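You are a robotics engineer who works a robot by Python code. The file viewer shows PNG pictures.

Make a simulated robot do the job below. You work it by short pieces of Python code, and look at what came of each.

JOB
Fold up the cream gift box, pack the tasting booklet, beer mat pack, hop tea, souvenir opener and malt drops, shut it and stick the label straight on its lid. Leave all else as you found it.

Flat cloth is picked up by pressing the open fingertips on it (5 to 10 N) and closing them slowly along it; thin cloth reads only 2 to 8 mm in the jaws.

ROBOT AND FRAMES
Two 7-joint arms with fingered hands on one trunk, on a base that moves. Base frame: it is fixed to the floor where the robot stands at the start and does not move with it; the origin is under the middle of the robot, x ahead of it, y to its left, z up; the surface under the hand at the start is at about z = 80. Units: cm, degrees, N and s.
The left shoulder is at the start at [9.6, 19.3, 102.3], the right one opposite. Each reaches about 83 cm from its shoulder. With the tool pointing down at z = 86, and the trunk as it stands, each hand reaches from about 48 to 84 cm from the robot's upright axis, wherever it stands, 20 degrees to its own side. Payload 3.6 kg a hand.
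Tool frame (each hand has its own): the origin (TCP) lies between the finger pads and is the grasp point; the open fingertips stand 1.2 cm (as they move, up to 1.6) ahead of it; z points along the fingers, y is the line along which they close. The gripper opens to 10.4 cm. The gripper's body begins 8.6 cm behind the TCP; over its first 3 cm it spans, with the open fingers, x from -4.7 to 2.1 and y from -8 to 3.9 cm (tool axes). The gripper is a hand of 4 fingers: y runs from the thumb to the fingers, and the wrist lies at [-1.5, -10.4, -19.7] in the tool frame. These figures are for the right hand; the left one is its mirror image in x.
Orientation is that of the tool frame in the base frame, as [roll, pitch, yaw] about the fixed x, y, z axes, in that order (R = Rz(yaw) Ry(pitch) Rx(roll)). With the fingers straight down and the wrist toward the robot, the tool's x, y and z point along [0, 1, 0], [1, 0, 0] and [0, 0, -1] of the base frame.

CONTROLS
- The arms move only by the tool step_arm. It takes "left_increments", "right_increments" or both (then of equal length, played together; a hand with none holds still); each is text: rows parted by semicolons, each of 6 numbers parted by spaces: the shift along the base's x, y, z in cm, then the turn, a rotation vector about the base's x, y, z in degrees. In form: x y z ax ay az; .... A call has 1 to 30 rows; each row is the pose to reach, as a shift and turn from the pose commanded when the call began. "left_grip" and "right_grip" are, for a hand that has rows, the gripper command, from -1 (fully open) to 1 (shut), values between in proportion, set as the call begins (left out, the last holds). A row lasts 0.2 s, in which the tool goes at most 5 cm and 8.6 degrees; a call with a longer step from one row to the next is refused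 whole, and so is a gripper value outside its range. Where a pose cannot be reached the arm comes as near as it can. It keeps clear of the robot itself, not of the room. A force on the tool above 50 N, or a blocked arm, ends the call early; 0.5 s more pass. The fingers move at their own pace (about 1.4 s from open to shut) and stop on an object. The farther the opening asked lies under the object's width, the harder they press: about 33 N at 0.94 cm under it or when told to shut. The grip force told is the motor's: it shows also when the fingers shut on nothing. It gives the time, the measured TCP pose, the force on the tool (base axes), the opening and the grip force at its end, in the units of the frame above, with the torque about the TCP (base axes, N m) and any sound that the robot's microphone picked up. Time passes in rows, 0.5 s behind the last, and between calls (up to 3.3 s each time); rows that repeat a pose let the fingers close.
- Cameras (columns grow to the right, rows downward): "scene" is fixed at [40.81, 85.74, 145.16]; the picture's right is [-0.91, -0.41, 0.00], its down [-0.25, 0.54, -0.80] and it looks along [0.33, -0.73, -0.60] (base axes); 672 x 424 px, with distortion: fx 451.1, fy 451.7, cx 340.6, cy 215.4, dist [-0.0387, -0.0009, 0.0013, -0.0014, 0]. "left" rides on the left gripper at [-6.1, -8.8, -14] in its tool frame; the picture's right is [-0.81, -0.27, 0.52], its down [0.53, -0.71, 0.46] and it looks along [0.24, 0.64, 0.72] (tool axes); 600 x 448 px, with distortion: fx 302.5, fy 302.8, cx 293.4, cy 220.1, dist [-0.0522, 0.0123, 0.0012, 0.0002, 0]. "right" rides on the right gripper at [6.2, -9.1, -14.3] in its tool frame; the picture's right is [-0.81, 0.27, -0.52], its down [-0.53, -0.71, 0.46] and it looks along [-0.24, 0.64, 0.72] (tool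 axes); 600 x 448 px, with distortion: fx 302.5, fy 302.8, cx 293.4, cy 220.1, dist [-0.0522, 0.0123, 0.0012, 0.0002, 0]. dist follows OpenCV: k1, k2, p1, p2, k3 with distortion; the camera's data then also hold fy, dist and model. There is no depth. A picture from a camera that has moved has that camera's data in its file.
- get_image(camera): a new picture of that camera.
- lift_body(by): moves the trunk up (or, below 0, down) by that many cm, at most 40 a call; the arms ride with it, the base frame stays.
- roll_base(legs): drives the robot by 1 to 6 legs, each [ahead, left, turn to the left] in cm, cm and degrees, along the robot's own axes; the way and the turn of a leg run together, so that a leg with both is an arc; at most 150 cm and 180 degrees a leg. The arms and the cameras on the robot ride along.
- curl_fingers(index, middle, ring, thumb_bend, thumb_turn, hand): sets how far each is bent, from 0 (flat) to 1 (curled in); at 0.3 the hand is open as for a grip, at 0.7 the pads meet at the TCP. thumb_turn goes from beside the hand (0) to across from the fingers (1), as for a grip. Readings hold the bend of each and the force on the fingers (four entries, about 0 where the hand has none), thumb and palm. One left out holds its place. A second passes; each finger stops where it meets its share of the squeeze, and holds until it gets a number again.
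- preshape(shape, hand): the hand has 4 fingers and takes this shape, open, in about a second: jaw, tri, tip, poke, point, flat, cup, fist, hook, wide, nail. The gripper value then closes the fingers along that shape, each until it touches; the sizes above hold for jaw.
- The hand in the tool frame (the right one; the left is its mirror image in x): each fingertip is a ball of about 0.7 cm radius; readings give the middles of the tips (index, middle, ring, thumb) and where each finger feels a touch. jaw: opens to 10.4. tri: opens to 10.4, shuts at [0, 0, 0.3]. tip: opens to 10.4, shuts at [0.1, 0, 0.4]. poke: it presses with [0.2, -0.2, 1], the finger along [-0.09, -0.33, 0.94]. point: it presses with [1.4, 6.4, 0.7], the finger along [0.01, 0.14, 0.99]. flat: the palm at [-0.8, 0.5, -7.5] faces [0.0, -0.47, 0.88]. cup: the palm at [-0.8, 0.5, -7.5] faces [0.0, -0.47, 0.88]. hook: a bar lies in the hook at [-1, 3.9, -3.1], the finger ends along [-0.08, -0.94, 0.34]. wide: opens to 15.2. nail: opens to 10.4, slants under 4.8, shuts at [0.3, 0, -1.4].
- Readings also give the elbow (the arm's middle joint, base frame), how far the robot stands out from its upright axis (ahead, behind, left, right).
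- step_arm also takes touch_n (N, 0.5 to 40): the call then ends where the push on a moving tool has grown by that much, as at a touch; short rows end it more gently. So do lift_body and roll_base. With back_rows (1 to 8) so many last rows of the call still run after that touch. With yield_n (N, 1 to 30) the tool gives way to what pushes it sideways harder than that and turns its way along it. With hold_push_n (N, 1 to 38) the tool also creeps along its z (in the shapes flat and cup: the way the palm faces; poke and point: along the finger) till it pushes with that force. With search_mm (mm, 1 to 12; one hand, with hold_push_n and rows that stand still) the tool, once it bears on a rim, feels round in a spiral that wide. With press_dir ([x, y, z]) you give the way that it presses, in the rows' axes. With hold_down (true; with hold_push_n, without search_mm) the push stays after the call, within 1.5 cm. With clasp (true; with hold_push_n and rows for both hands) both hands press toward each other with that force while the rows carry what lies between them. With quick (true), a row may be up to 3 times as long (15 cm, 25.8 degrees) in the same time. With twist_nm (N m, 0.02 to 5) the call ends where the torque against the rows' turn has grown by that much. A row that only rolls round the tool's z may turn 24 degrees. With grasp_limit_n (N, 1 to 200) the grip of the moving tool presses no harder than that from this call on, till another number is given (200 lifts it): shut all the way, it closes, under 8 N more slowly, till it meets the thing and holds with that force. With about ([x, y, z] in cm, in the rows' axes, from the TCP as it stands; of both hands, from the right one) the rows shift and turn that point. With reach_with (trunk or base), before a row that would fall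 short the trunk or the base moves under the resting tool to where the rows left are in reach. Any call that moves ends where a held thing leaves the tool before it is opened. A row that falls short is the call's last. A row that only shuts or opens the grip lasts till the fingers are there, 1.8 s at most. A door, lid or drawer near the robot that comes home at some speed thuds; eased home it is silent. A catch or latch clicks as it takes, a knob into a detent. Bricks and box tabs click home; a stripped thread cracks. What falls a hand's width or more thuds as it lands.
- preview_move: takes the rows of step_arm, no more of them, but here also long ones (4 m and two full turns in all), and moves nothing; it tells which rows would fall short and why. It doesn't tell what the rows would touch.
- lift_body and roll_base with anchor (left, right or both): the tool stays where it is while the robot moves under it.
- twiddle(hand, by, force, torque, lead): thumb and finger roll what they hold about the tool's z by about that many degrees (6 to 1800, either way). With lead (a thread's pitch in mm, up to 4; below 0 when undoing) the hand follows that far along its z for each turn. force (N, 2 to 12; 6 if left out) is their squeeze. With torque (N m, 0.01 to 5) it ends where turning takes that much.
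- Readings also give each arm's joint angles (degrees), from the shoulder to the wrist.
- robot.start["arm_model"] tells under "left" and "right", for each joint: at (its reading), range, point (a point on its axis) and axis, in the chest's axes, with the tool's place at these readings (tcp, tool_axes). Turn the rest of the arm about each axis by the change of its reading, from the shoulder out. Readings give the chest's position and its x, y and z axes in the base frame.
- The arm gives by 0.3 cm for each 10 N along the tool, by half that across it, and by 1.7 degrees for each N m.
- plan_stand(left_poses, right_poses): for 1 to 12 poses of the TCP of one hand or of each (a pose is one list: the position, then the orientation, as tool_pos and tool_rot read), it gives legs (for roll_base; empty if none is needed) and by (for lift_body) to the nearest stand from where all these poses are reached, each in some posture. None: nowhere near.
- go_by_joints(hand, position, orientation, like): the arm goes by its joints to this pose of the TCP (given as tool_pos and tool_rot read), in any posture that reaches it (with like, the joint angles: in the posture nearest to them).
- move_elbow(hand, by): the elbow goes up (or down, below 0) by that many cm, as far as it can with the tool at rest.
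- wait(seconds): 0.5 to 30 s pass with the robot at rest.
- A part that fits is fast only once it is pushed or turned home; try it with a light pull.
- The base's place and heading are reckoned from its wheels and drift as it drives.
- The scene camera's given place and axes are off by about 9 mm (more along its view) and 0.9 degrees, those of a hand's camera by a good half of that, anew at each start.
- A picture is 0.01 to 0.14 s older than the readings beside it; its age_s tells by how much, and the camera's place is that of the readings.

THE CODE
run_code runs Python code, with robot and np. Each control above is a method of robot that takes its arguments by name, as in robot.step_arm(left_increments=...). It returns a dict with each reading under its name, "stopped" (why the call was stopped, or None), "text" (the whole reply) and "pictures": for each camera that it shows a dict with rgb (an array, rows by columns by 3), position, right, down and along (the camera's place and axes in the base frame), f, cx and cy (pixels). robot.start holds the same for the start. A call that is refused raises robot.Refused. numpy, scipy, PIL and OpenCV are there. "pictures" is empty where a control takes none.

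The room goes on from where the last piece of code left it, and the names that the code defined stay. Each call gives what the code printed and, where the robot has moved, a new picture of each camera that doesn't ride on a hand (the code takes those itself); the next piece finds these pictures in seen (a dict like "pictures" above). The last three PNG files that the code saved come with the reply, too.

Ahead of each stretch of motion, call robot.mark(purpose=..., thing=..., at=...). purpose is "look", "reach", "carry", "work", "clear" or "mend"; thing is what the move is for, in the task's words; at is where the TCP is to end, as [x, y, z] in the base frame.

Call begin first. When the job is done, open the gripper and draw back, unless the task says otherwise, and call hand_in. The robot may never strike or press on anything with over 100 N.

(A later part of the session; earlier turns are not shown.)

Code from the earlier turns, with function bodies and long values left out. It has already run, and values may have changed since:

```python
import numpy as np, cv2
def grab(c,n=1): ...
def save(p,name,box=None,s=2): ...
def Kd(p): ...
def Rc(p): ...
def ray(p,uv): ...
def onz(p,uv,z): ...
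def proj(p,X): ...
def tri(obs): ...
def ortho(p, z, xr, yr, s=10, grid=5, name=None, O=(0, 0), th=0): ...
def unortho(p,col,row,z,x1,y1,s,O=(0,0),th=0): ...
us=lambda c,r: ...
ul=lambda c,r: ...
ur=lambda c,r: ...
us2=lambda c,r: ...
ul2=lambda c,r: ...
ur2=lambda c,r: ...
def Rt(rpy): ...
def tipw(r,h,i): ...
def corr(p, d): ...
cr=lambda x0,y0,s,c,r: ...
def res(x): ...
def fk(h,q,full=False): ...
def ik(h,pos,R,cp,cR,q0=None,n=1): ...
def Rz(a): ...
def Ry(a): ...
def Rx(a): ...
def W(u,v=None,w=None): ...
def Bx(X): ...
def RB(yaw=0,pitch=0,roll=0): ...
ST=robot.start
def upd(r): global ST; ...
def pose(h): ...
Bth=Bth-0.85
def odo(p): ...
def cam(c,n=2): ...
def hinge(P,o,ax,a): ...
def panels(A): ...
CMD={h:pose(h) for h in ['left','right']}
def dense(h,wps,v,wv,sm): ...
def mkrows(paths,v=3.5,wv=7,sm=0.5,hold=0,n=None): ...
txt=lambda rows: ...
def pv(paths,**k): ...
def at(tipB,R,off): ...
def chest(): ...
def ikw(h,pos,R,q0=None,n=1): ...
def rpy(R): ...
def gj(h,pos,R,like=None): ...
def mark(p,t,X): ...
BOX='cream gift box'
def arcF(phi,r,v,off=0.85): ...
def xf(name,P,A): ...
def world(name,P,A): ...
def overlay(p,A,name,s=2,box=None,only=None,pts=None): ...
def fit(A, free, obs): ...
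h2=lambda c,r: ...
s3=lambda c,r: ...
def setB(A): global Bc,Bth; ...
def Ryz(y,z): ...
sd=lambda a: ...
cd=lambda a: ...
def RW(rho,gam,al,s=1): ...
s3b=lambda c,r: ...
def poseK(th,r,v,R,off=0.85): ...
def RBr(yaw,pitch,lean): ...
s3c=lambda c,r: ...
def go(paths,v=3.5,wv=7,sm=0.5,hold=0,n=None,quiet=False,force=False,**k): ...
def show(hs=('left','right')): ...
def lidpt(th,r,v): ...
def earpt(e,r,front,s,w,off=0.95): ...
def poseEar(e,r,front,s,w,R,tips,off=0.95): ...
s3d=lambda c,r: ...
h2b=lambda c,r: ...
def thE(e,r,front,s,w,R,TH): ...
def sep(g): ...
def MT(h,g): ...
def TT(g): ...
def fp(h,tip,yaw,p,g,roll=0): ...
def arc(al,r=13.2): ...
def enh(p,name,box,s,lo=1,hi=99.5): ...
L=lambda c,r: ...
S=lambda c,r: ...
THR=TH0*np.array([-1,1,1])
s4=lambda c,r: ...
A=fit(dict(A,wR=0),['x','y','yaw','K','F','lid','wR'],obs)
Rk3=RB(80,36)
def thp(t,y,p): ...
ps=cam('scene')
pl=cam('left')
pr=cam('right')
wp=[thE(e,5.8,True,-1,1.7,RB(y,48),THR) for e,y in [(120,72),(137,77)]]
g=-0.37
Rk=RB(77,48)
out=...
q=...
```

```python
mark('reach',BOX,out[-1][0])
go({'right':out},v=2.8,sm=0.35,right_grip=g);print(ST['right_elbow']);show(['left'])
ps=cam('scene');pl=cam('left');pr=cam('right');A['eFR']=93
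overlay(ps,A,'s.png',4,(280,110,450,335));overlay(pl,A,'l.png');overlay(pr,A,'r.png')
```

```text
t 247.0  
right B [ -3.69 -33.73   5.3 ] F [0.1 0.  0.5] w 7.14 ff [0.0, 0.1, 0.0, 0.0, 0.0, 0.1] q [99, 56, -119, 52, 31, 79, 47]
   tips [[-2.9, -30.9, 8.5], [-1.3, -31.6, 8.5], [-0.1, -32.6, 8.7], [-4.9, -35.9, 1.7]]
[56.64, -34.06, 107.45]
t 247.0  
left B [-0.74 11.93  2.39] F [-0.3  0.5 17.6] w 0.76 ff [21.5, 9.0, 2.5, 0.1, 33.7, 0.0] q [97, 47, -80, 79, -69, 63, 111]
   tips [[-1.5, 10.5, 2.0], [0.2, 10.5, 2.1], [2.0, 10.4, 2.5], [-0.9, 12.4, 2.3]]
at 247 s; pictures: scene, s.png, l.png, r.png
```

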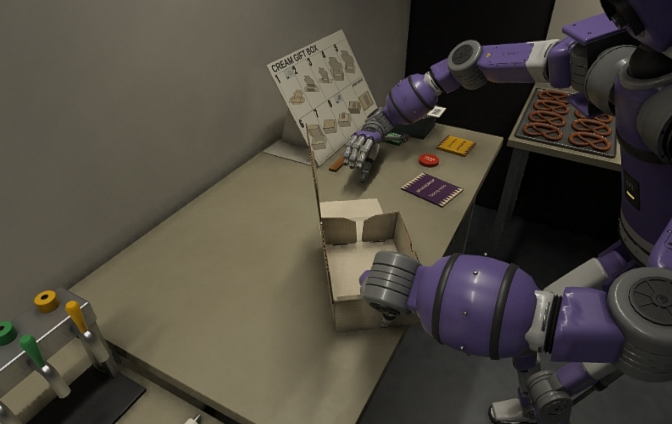

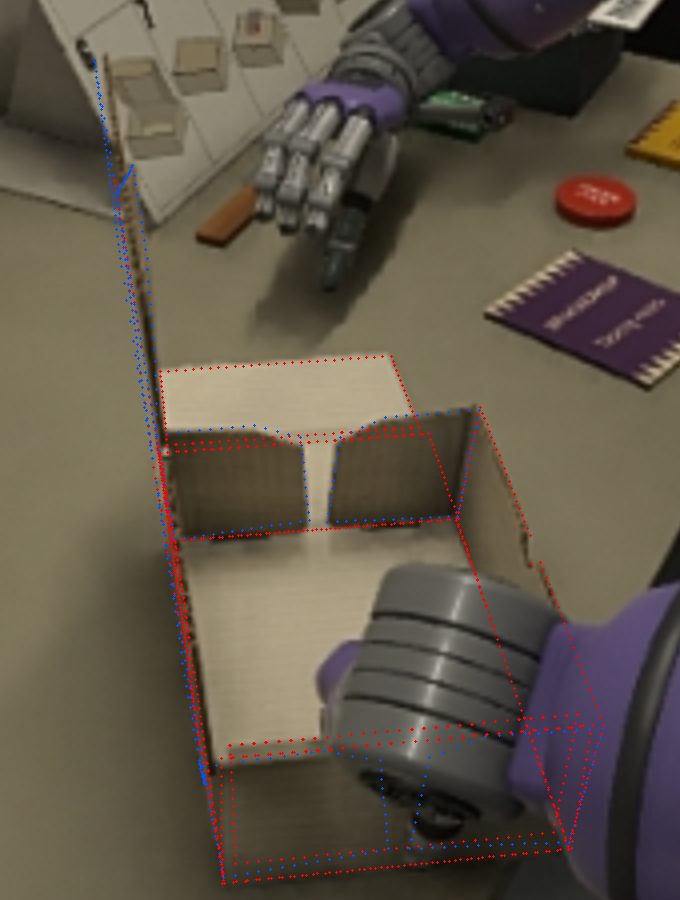

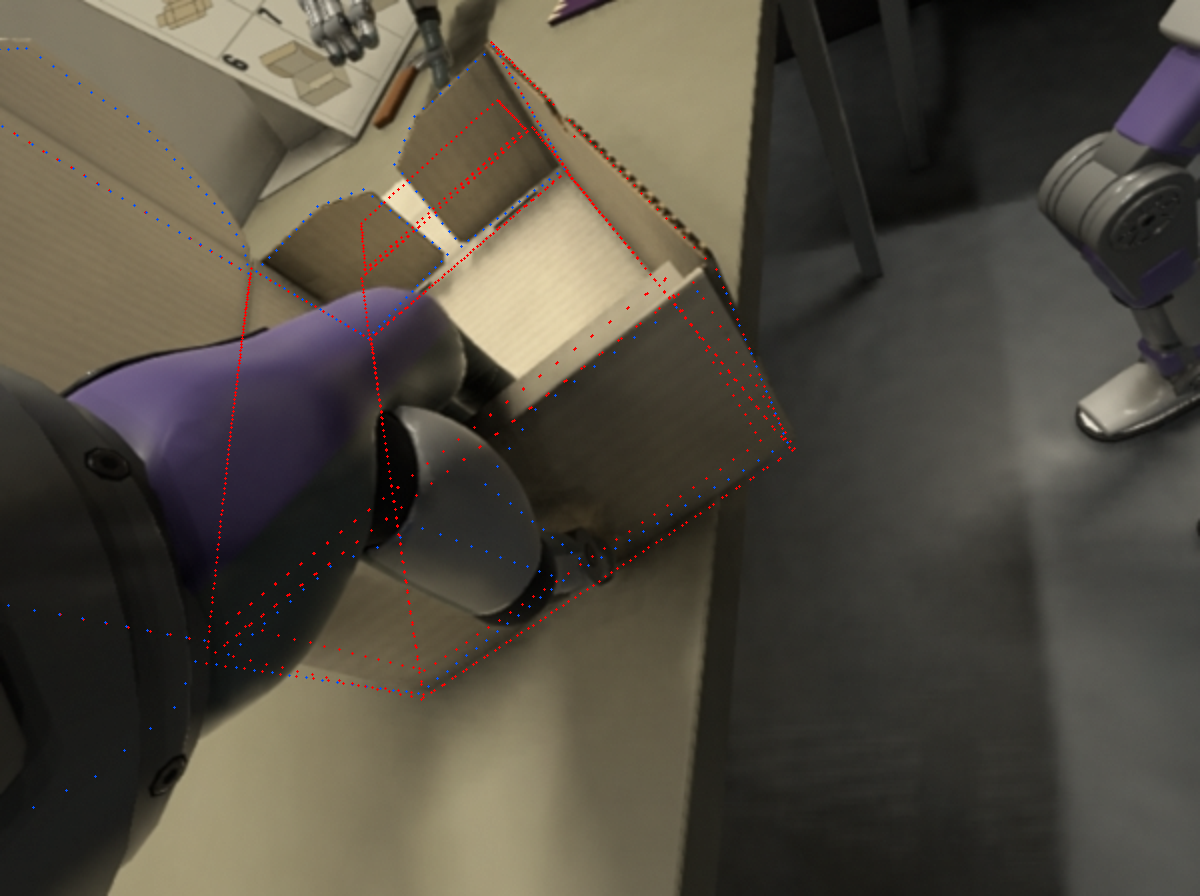

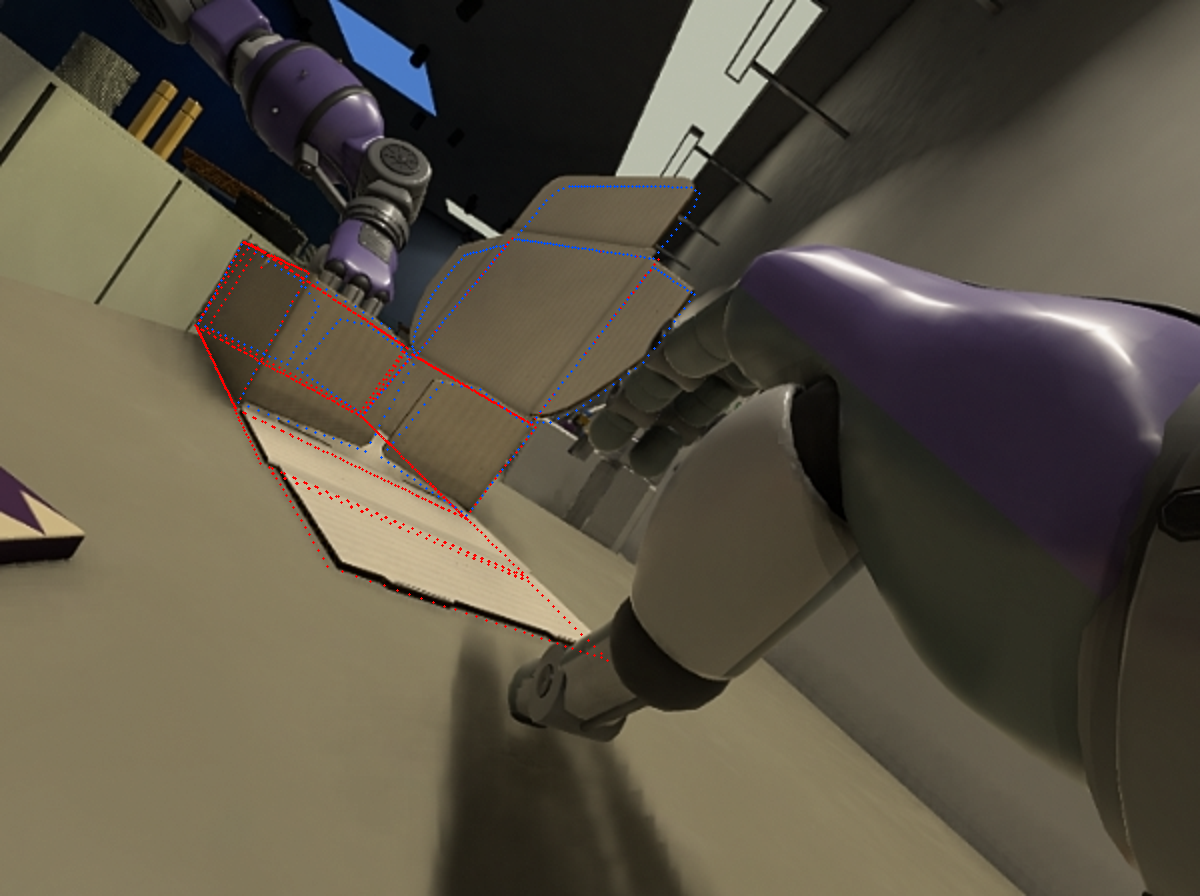

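```python
CMD['left']=pose('left');P0L,R0L=CMD['left'];b0=Bx(P0L)
def Ru(a): return Rz(Bth)@Rx(a)@Rz(-Bth)
def tiltL(th,hand,dw=0):
    d=b0-[0,12.05,0];return (W(np.array([0,12.05,dw])+Rx(-th)@d),Ru(-hand)@R0L)
wp=[tiltL(4,10,0.3),tiltL(13,20,0.35),tiltL(22,30,0.35)]
mark('work',BOX,wp[-1][0])
go({'left':wp},v=1,wv=5)
ps=cam('scene');pl=cam('left');pr=cam('right')
def tiltA(A,th):
    c=W(np.array([0,12.05,0])+Rx(-th)@np.array([0,-12.05,0.04]));return dict(A,x=c[0],y=c[1],z=c[2],roll=-th)
At=tiltA(A,22)
overlay(ps,At,'s.png',4,(280,90,450,335));overlay(pl,At,'l.png');overlay(pr,At,'r.png')
```

```text
left off by 0.65 0.7
t 248.8  
left B [-0.85 12.95  1.98] F [-1.  -0.6  6. ] w 0.68 ff [21.2, 8.8, 4.2, 0.1, 31.0, 0.1] q [81, 47, -64, 62, -41, 71, 80]
   tips [[-1.6, 11.5, 2.3], [0.1, 11.5, 2.3], [1.7, 11.7, 2.7], [-0.9, 13.2, 1.7]]
at 249 s; pictures: scene, s.png, l.png, r.png
```

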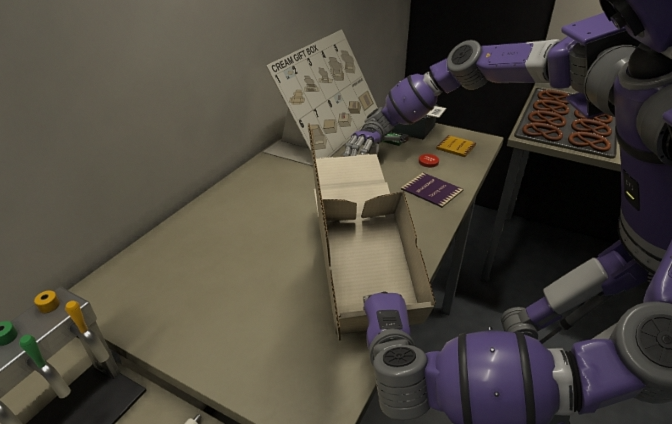

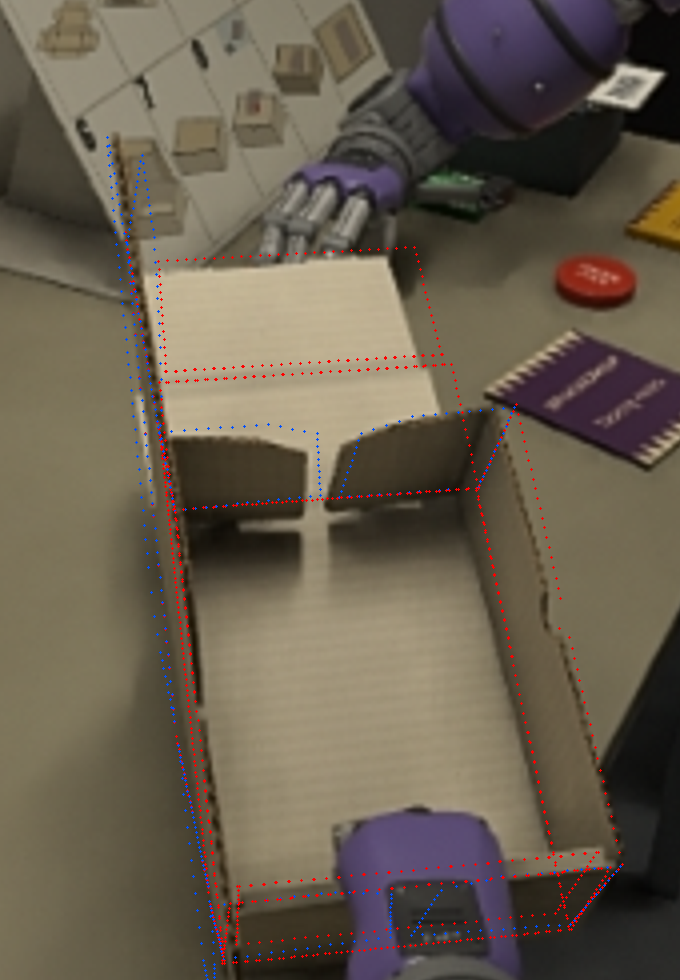

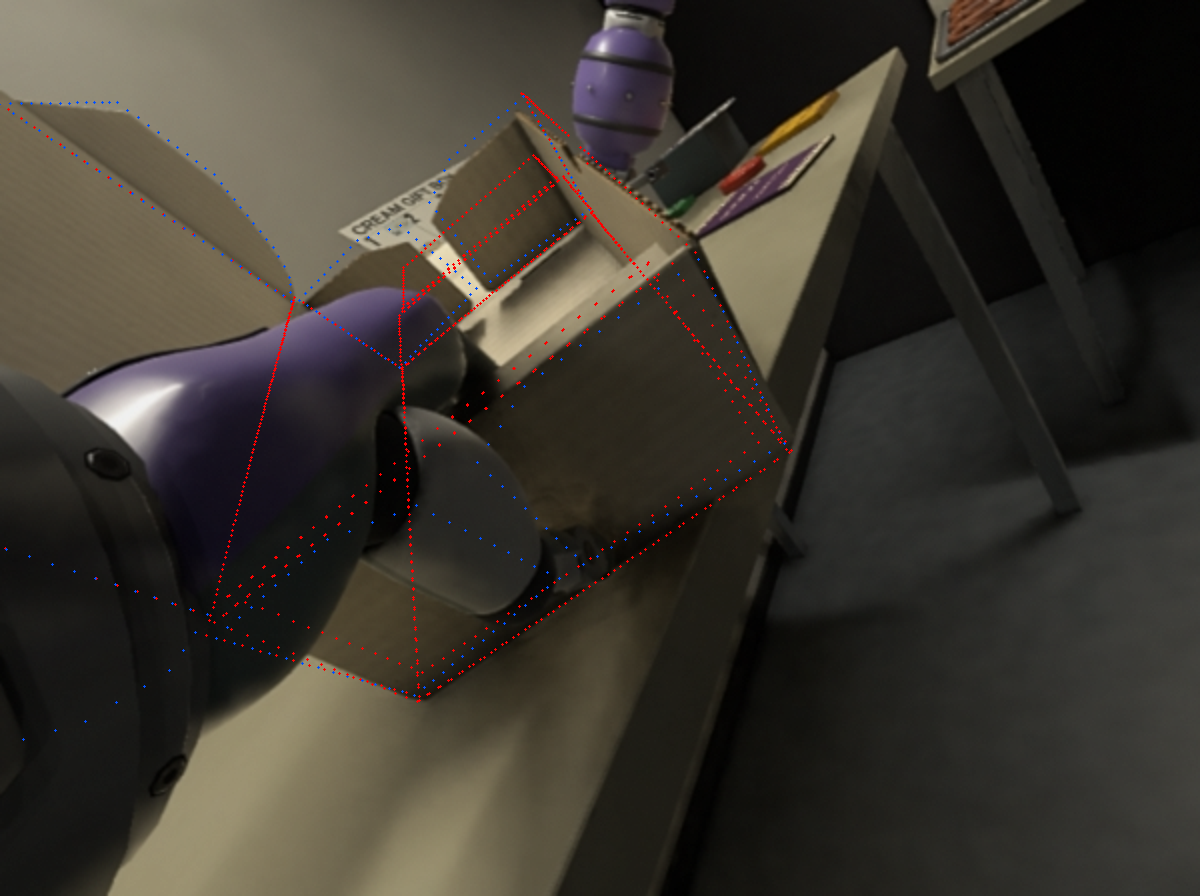

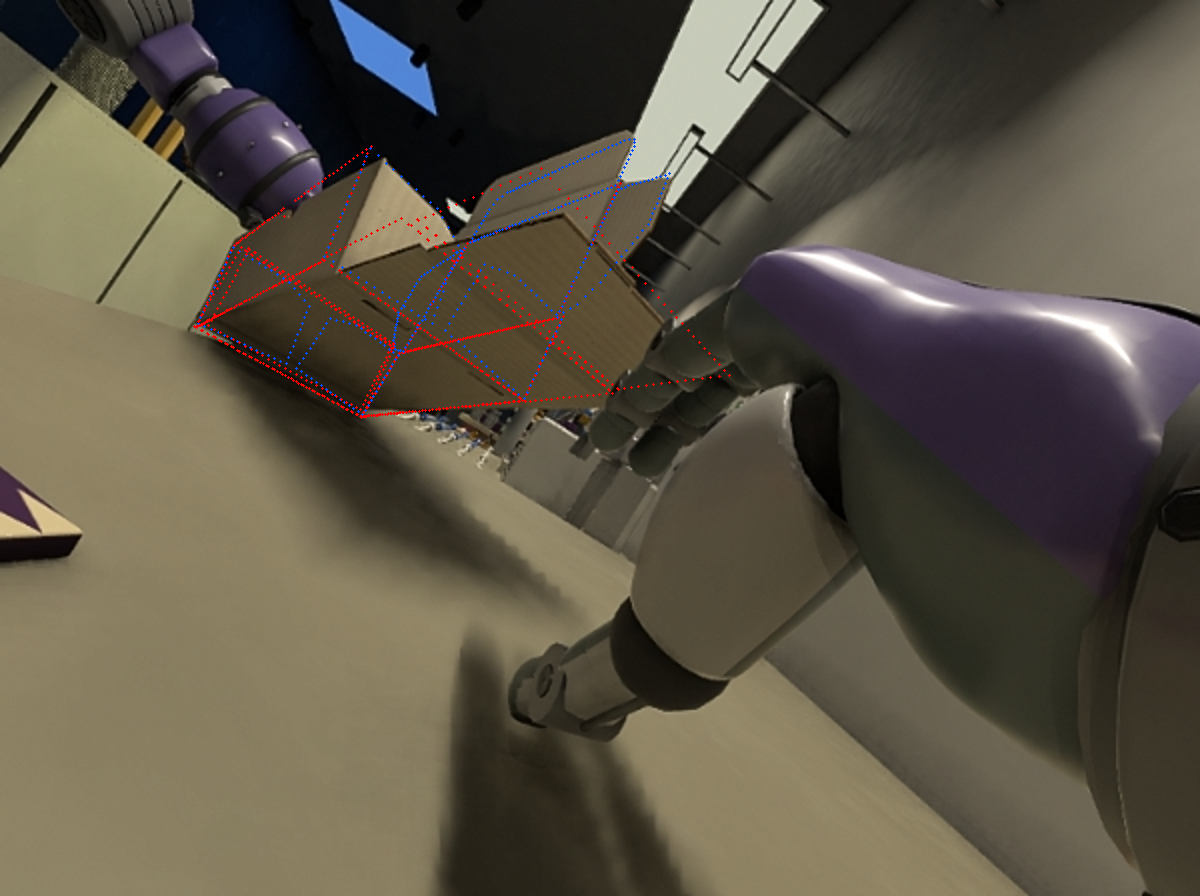

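```python
s4b=lambda c,r:cr(280,90,4,c,r)
X=tri([(pr,h2(566,213)),(ps,s4b(387,257))]);print('front tip corner',Bx(X[0]).round(1),X[1])
X=tri([(pr,h2(342,269)),(ps,s4b(467,500))]);print('front base corner',Bx(X[0]).round(1),X[1])
wp=[fp('right',(-0.5,-22.3,8.2),68,52,g)]
mark('reach',BOX,wp[-1][0])
go({'right':wp},v=2.5)
pr=cam('right');save(pr,'r.png')
```

```text
front tip corner [ -5.8 -25.8  14.5] [array([-0.9,  0.3]), array([-0.1, -0.3])]
front base corner [-6.9 -8.9  9.4] [array([-2. , -1.4]), array([-1.2, -0.1])]
t 251.2  
right B [ -2.52 -24.8    4.88] F [-0.3  0.9  0.4] w 7.14 ff [0.0, 0.0, 0.0, 0.0, 0.0, 0.0] q [102, 51, -120, 62, 30, 70, 44]
   tips [[-2.0, -21.8, 8.1], [-0.4, -22.4, 8.1], [1.0, -23.3, 8.3], [-3.5, -27.1, 1.2]]
at 251 s; pictures: scene, r.png
```

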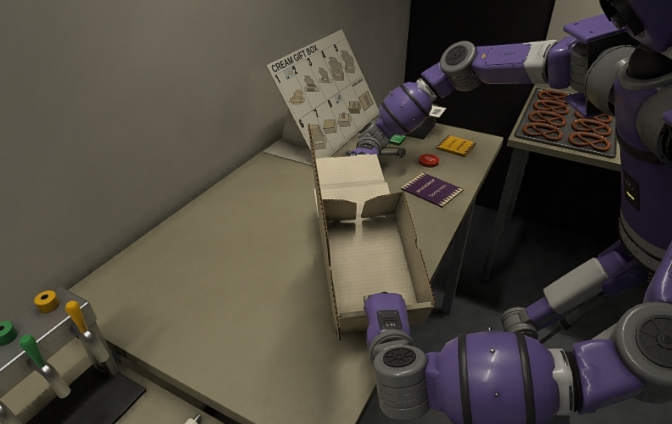

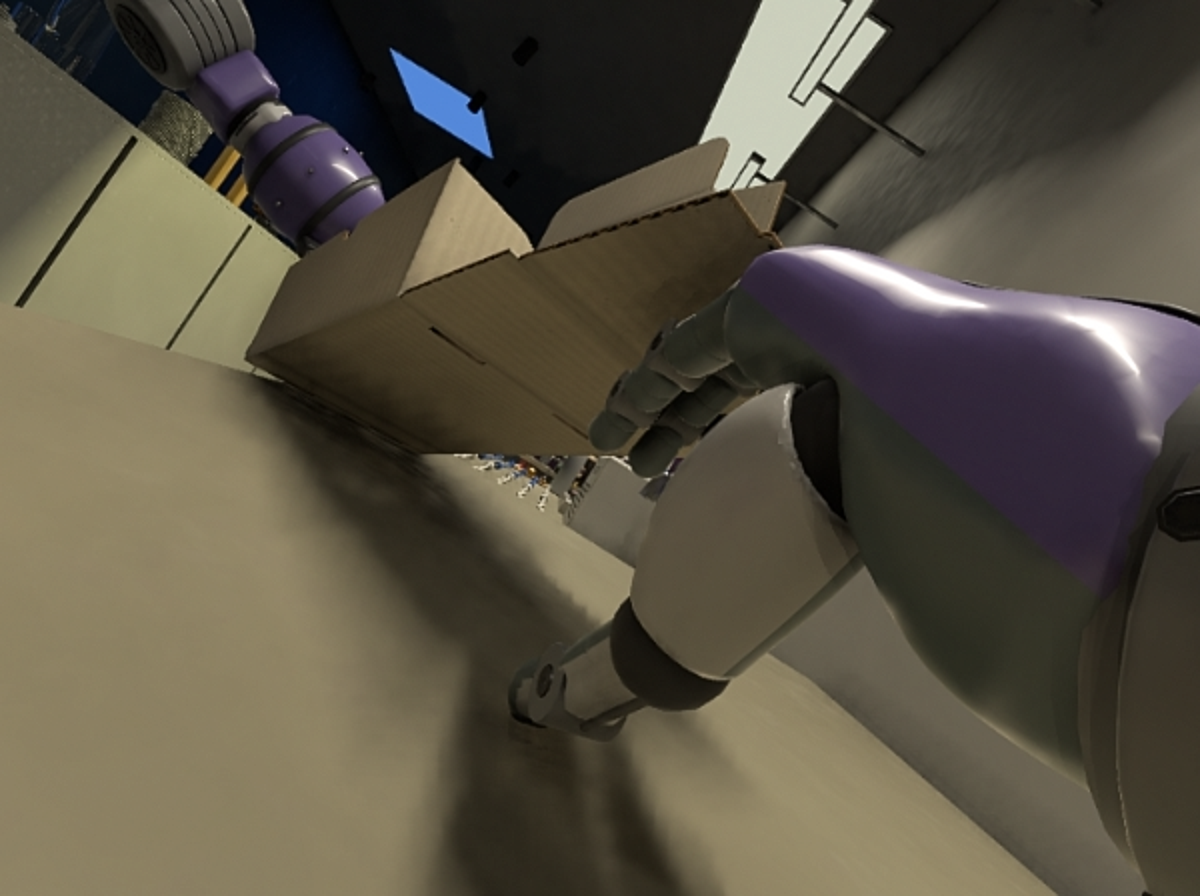

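```python
wp=[tiltL(14,18,-0.1),tiltL(6,4,-0.1),tiltL(0,-12,-0.3)]
mark('work',BOX,wp[-1][0])
go({'left':wp},v=1,wv=6);show(['right'])
ps=cam('scene');pl=cam('left');pr=cam('right')
A.update(sR=35,aR=15,bR=15)
overlay(ps,A,'s.png',4,(280,90,450,335));overlay(pl,A,'l.png');overlay(pr,A,'r.png')
```

```text
t 253.5  
left B [-0.61 11.82  2.36] F [ 1.8 -1.3 11.2] w 0.69 ff [27.4, 7.4, 0.9, 0.0, 33.7, 0.1] q [102, 44, -85, 82, -80, 66, 123]
   tips [[-1.8, 10.7, 1.8], [0.4, 10.7, 2.0], [2.0, 10.7, 2.3], [-1.0, 12.6, 2.2]]
t 253.5  
right B [ -2.54 -24.82   4.86] F [-0.9 -0.4 -1.3] w 7.18 ff [0.1, 1.0, 0.1, 0.0, 0.0, 0.0] q [102, 51, -120, 61, 30, 70, 44]
   tips [[-2.1, -21.9, 8.0], [-0.4, -22.6, 8.0], [0.9, -23.3, 8.3], [-3.5, -27.1, 1.2]]
at 253 s; pictures: scene, s.png, l.png, r.png
```

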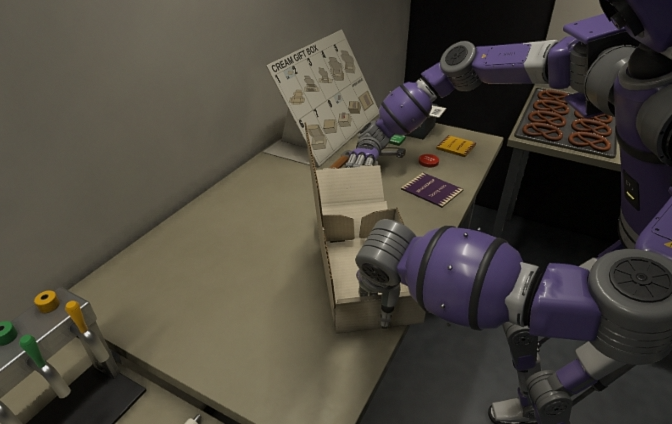

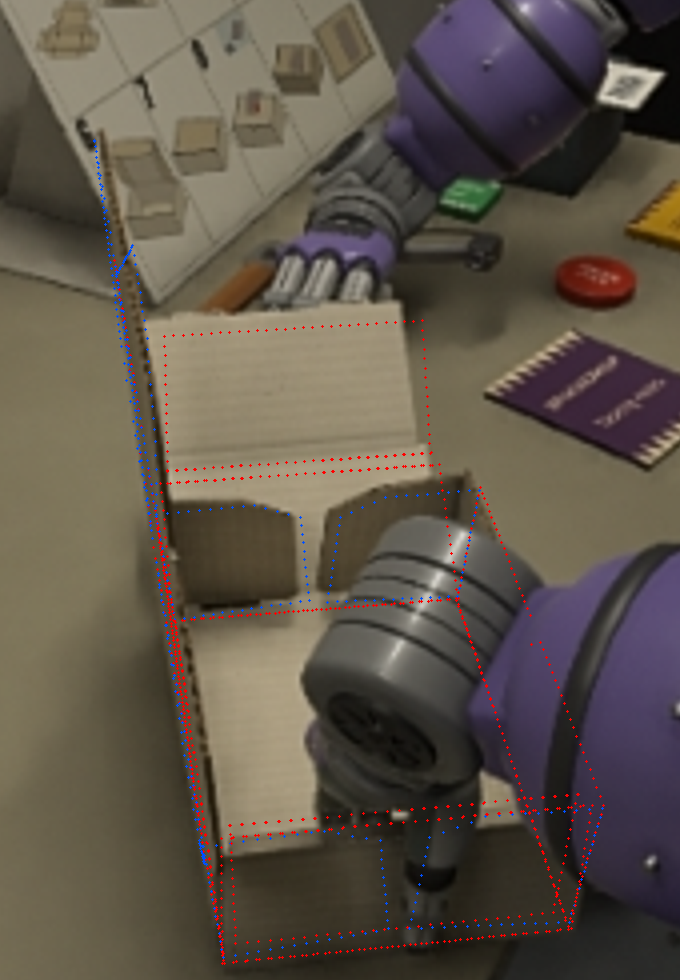

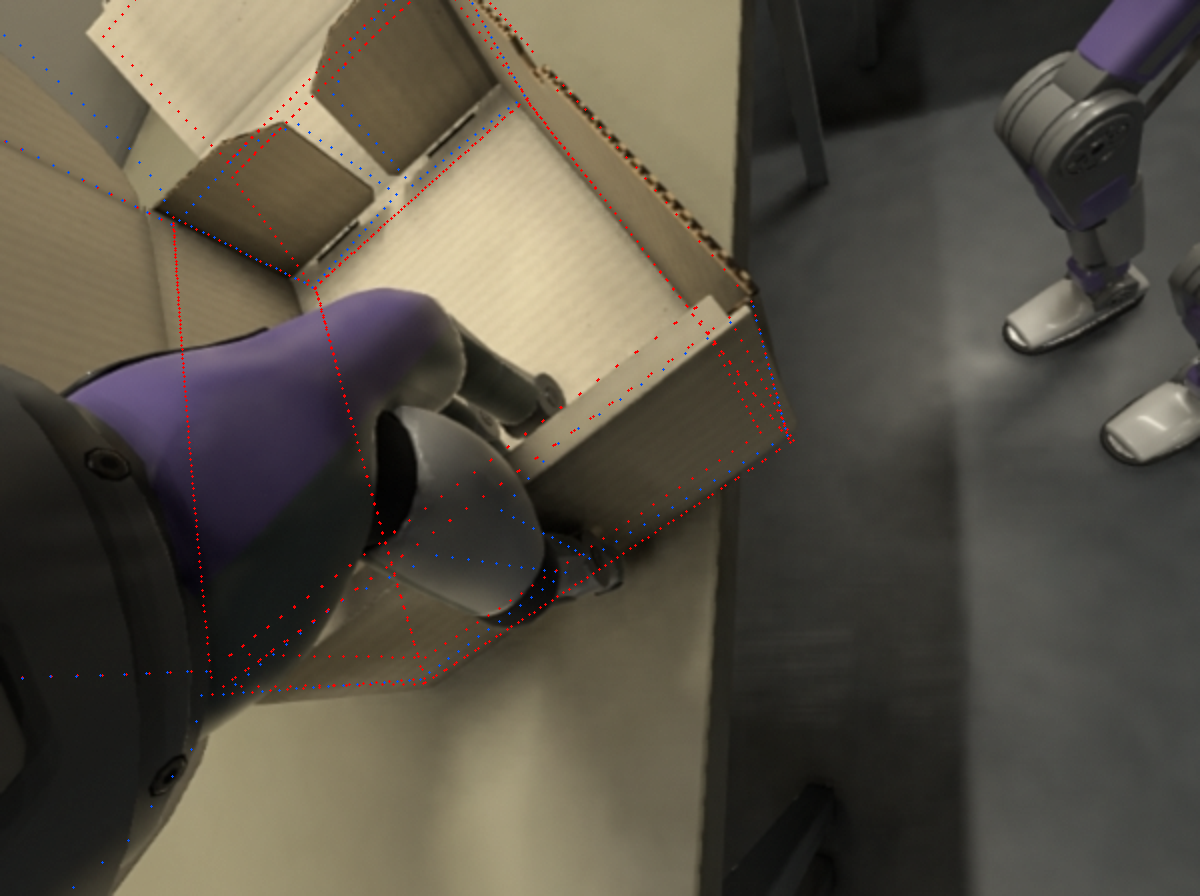

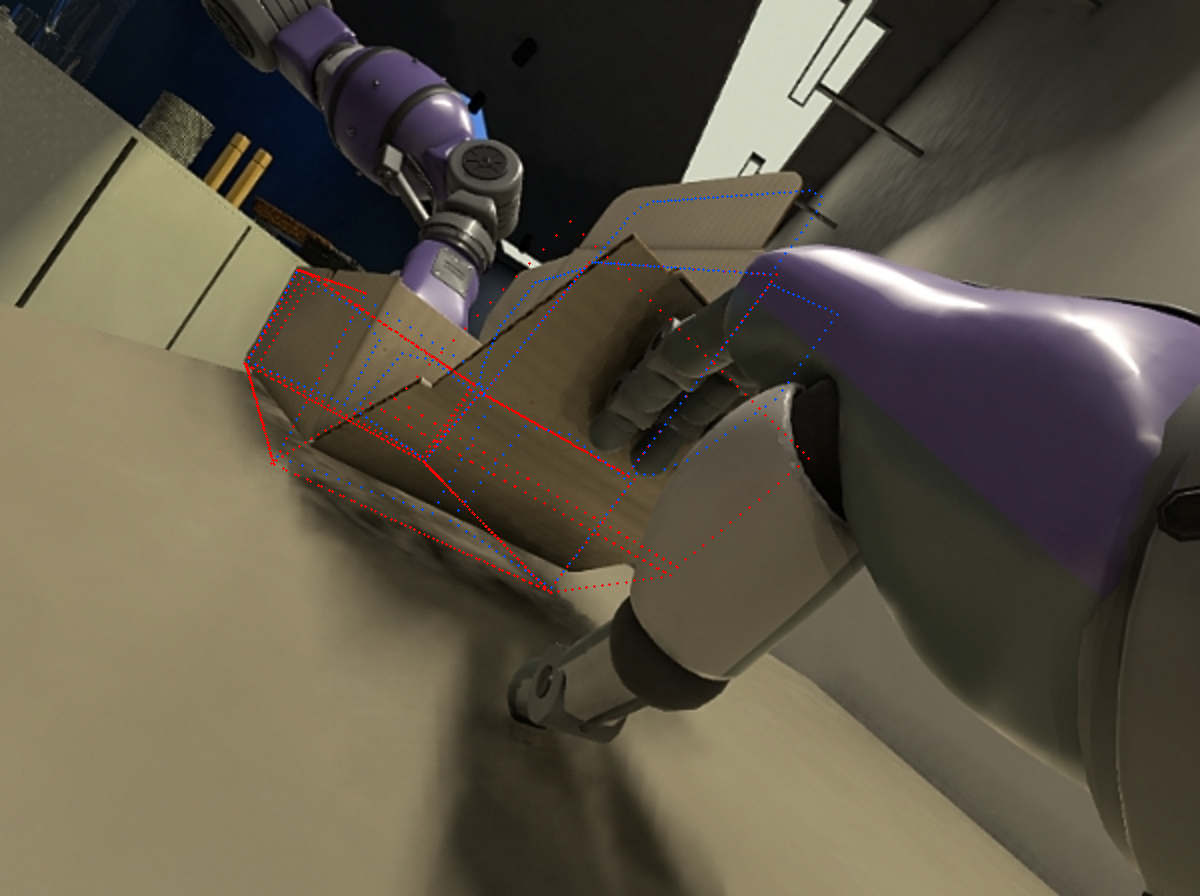

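```python
pv_=W(-0.7,11.9,0);d=np.array([A['x'],A['y'],79.8])-pv_;c=pv_+Rz(1.3)@d;A.update(x=c[0],y=c[1],yaw=A['yaw']+1.3);setB(A)
liftR=[((-0.3,-18.6,12),71,57),((-0.1,-14.2,13.6),74,58),((0.1,-10,13.6),77,55),((0.4,-8.4,13.1),79,51),((0.7,-6.8,11.4),80,40)]
path=[fp('right',t,y,p,g) for t,y,p in liftR]
Pl,Rl=CMD['left']
mark('work',BOX,path[-1][0])
go({'right':path,'left':[(Pl+[0,0,-0.2],Ru(5)@Rl),(Pl+[0,0,-0.2],Ru(5)@Rl)]},v=2.2,wv=5)
ps=cam('scene');pl=cam('left');pr=cam('right')
A.update(sR=90,aR=35,bR=35)
overlay(ps,A,'s.png',4,(280,90,450,335));overlay(pl,A,'l.png');overlay(pr,A,'r.png')
```

```text
t 256.2  
right B [ -0.79 -10.32   9.01] F [-0.4 -1.2  1.1] w 7.09 ff [0.0, 1.8, 0.0, 0.0, 0.0, 0.0] q [116, 37, -124, 70, 21, 54, 56]
   tips [[-0.8, -6.8, 11.5], [0.9, -7.1, 11.5], [2.4, -7.5, 11.8], [-1.4, -13.5, 5.9]]
left B [-0.59 11.77  2.33] F [ 3.4  0.7 15.3] w 0.69 ff [23.7, 8.8, 2.9, 0.1, 35.7, 0.0] q [104, 41, -88, 81, -83, 67, 126]
   tips [[-1.5, 10.7, 1.8], [0.4, 10.7, 1.8], [2.0, 10.6, 2.2], [-0.9, 12.6, 2.2]]
at 256 s; pictures: scene, s.png, l.png, r.png
```

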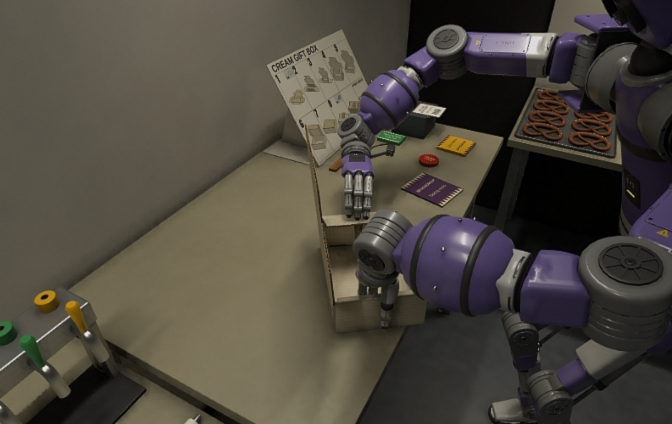

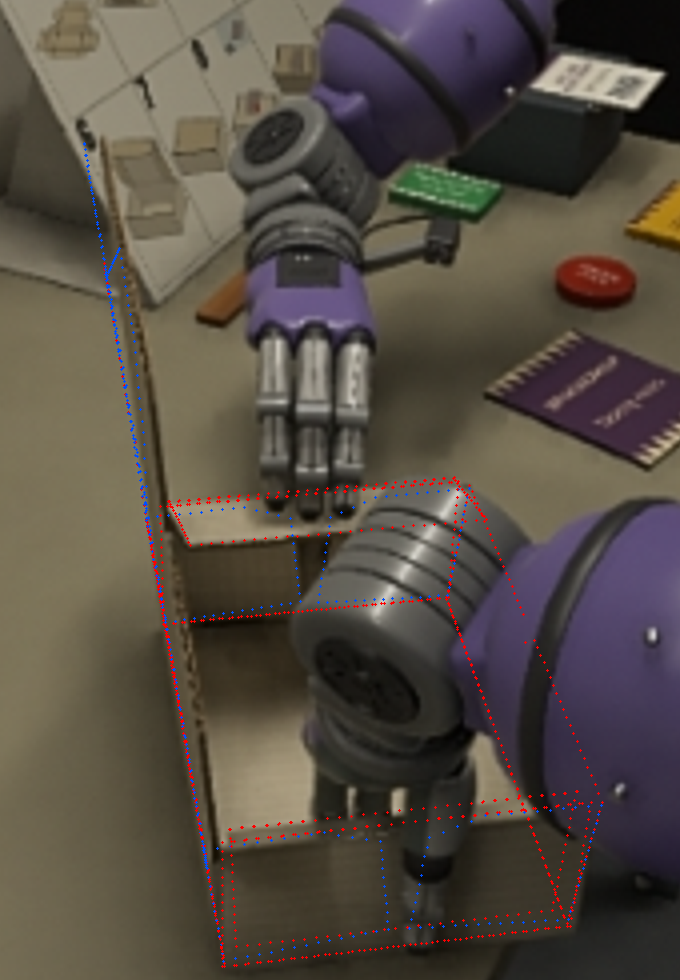

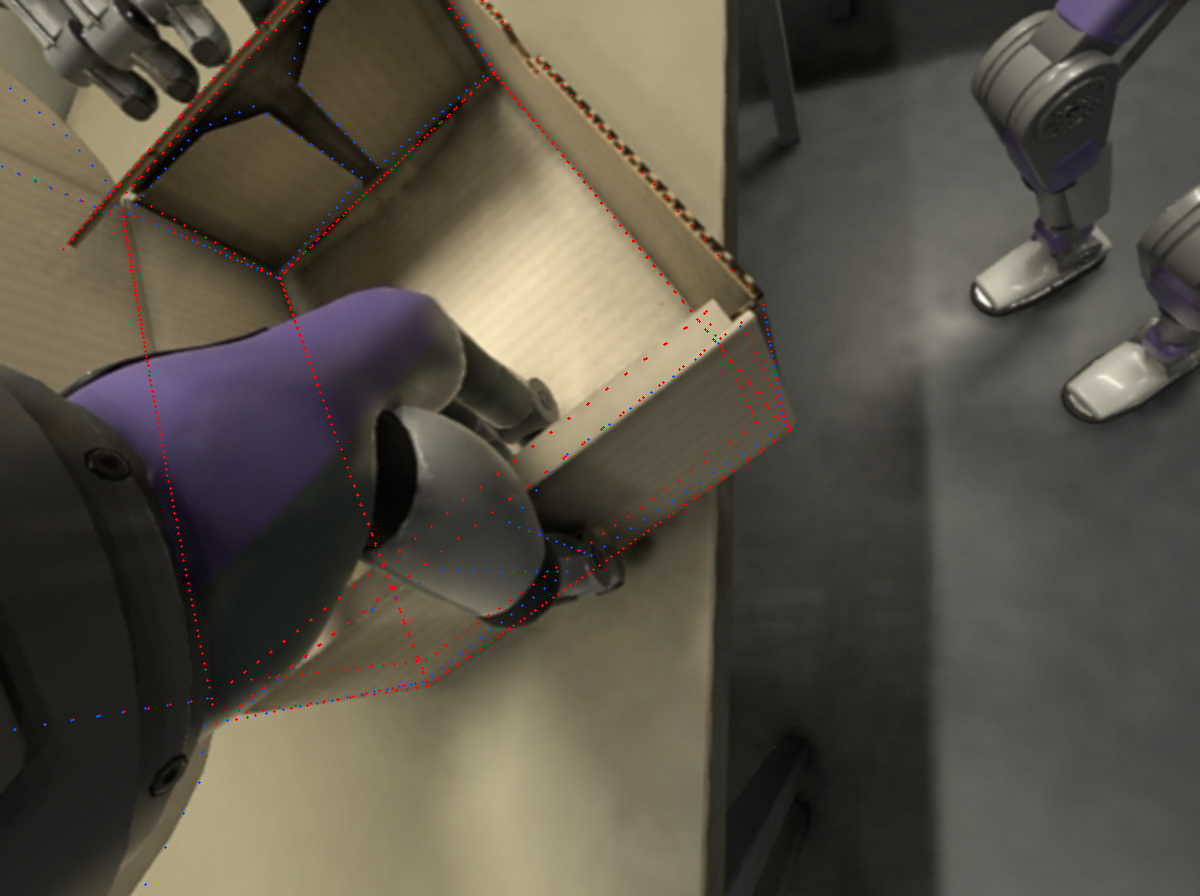

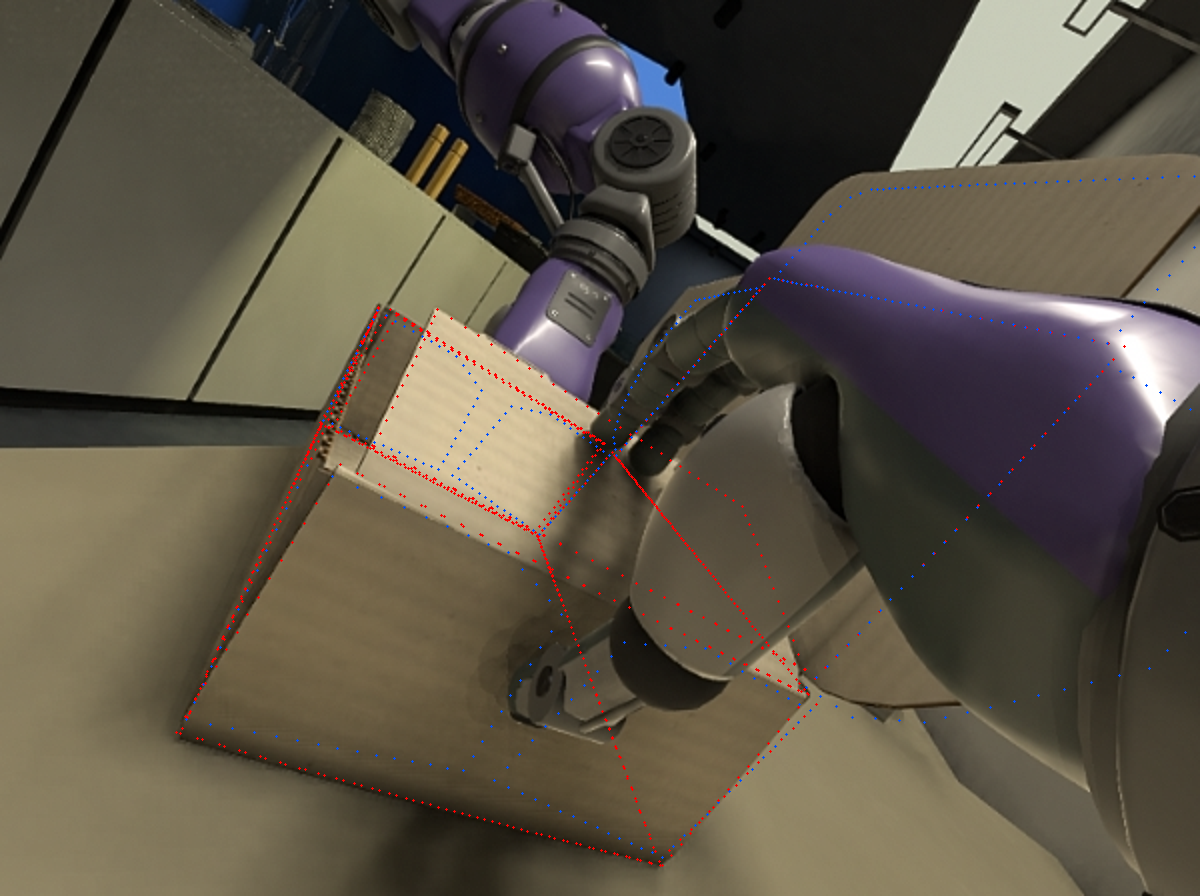

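```python
path=[(W(-0.9,-10.45,8.8),RB(82,33)),(W(-0.9,-10.25,8.1),RB(84,25)),(W(-0.9,-10.05,6.2),RB(86,20)),(W(-0.9,-9.95,4.4),RB(88,15))]
mark('work',BOX,W(-0.8,-11.9,1.7))
go({'right':path},v=1.8,wv=6,right_grip=0.02)
path=[(W(-0.85,-10.5,2.9),RB(89,7)),(W(-0.8,-11.05,1.7),RB(89,1))]
go({'right':path},v=1.0,wv=5,right_grip=0.52)
pl=cam('left');save(pl,'l.png',(60,0,300,180),4)
pr=cam('right');overlay(pr,dict(A,aR=90,bR=75),'r.png')
```

```text
t 258.1  
right B [ -0.68 -10.19   4.42] F [0.3 0.7 1.3] w 5.31 ff [0.4, 1.3, 0.1, 0.1, 0.0, 0.0] q [121, 28, -127, 68, -7, 49, 78]
   tips [[-1.2, -6.8, 4.9], [0.6, -6.9, 4.9], [2.2, -7.1, 5.3], [-0.8, -13.3, 3.2]]
t 259.4 stopped in row 3 (right hand): the held thing left the tool; the commanded pose is now the measured one ['stopped in row 3 (right hand): the held thing left the tool; the commanded pose is now the measured one']
right B [ -0.64 -11.15   1.71] F [ 1.1 -1.3 -0.5] w 3.43 ff [2.5, 1.0, 0.0, 0.0, 4.5, 0.0] q [122, 24, -128, 67, -24, 46, 92]
   tips [[-1.2, -8.6, 1.4], [0.5, -8.7, 1.5], [2.1, -8.5, 1.8], [-0.7, -12.9, 1.6]]
Traceback (most recent call last):
  File "code103", line 6, in <module>
    go({'right':path},v=1.0,wv=5,right_grip=0.52)
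    ~~^^^^^^^^^^^^^^^^^^^^^^^^^^^^^^^^^^^^^^^^^^^
  File "code45", line 10, in go
    raise RuntimeError('stopped: '+r['stopped'])
RuntimeError: stopped: stopped in row 3 (right hand): the held thing left the tool; the commanded pose is now the measured one
at 259 s; pictures: scene
```

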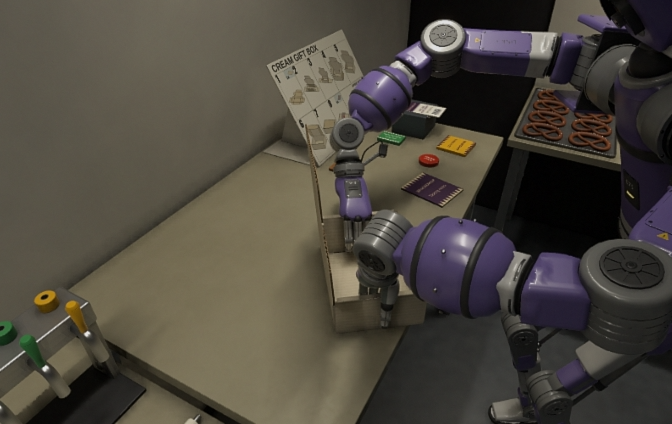

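```python
pl=cam('left');save(pl,'l.png',(60,0,300,180),4)
pr=cam('right');overlay(pr,dict(A,aR=90,bR=75),'r.png')
```

```text
at 259 s; pictures: l.png, r.png
```

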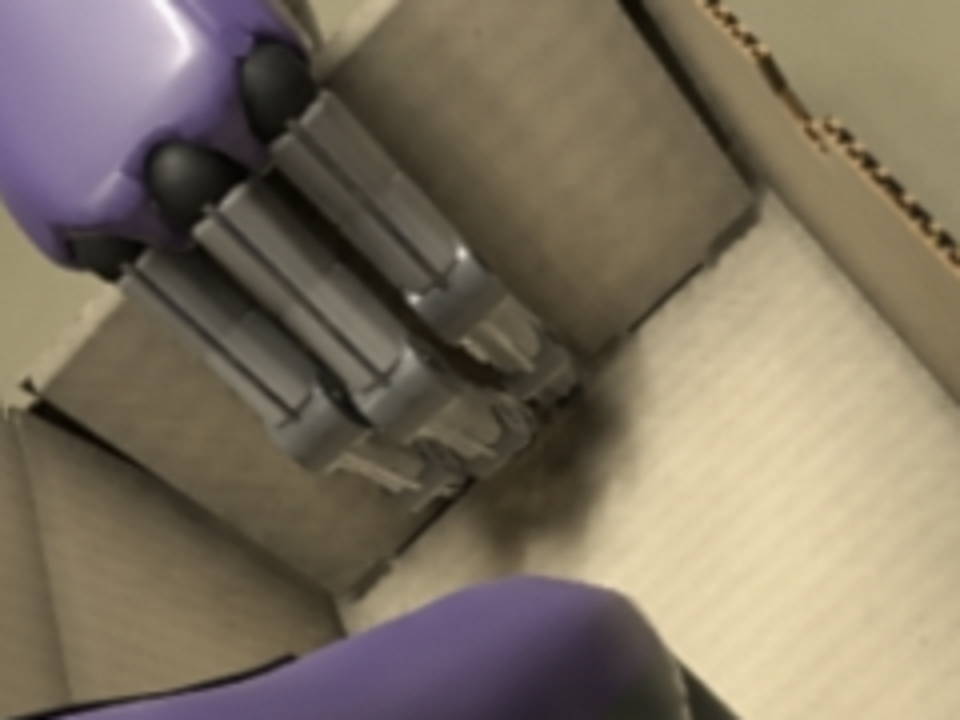

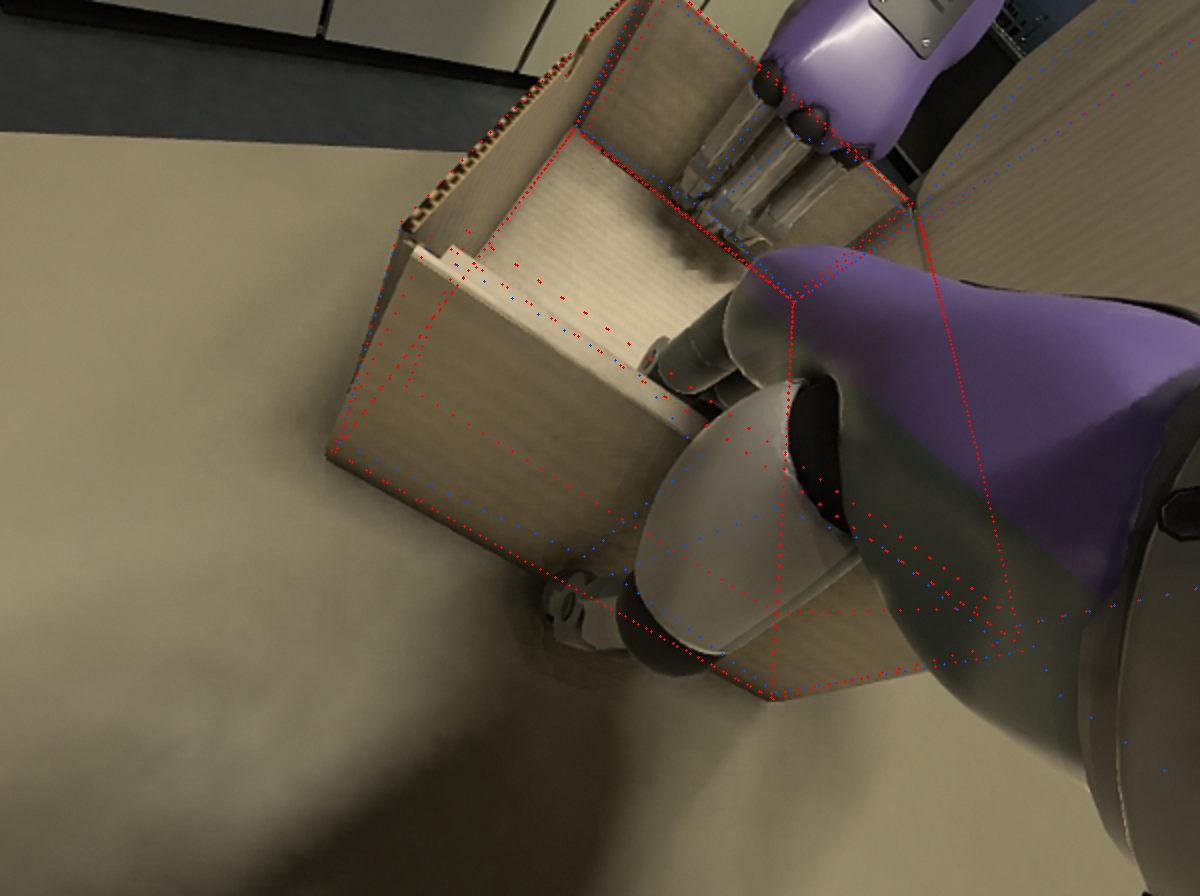

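```python
go({'right':[(W(-0.7,-12.1,1.75),RB(90,3))]},v=0.4,hold=4,right_grip=1)
print([l for l in ST['text'].split('\n') if 'right_g' in l or 'touch' in l or 'sound' in l.lower() or 'mean' in l or 'torque' in l])
pl=cam('left',4);save(pl,'l.png',(60,0,300,180),4)
```

```text
t 261.4  
right B [ -0.58 -12.23   1.82] F [ 0.9 -2.9  0.8] w 1.56 ff [8.8, 4.1, 0.2, 0.0, 16.0, 0.0] q [121, 25, -127, 66, -23, 48, 89]
   tips [[-1.1, -10.9, 1.6], [0.6, -10.9, 1.6], [2.2, -10.8, 2.0], [-0.7, -12.8, 1.9]]
['left_mean force: [0.19, -0.7, 2.87]', 'left_wrist_torque: [-0.28, -0.2, -0.1]', 'left_touch: [[-0.71, 0.86, 0.6], [0.89, 0.81, 0.61], [2.74, 0.5, -0.01], [-0.27, -0.23, 0.07]]', 'right_mean force: [-0.14, 0.19, -0.03]', 'right_wrist_torque: [0.03, 0.01, -0.04]', 'right_gripper_width: 1.56', 'right_grasp_force: 27.2', 'right_touch: [[0.52, 0.85, 0.18], [-1.15, 0.75, 0.13], -, [0.12, -0.15, 0.0]]']
at 261 s; pictures: scene, l.png
```

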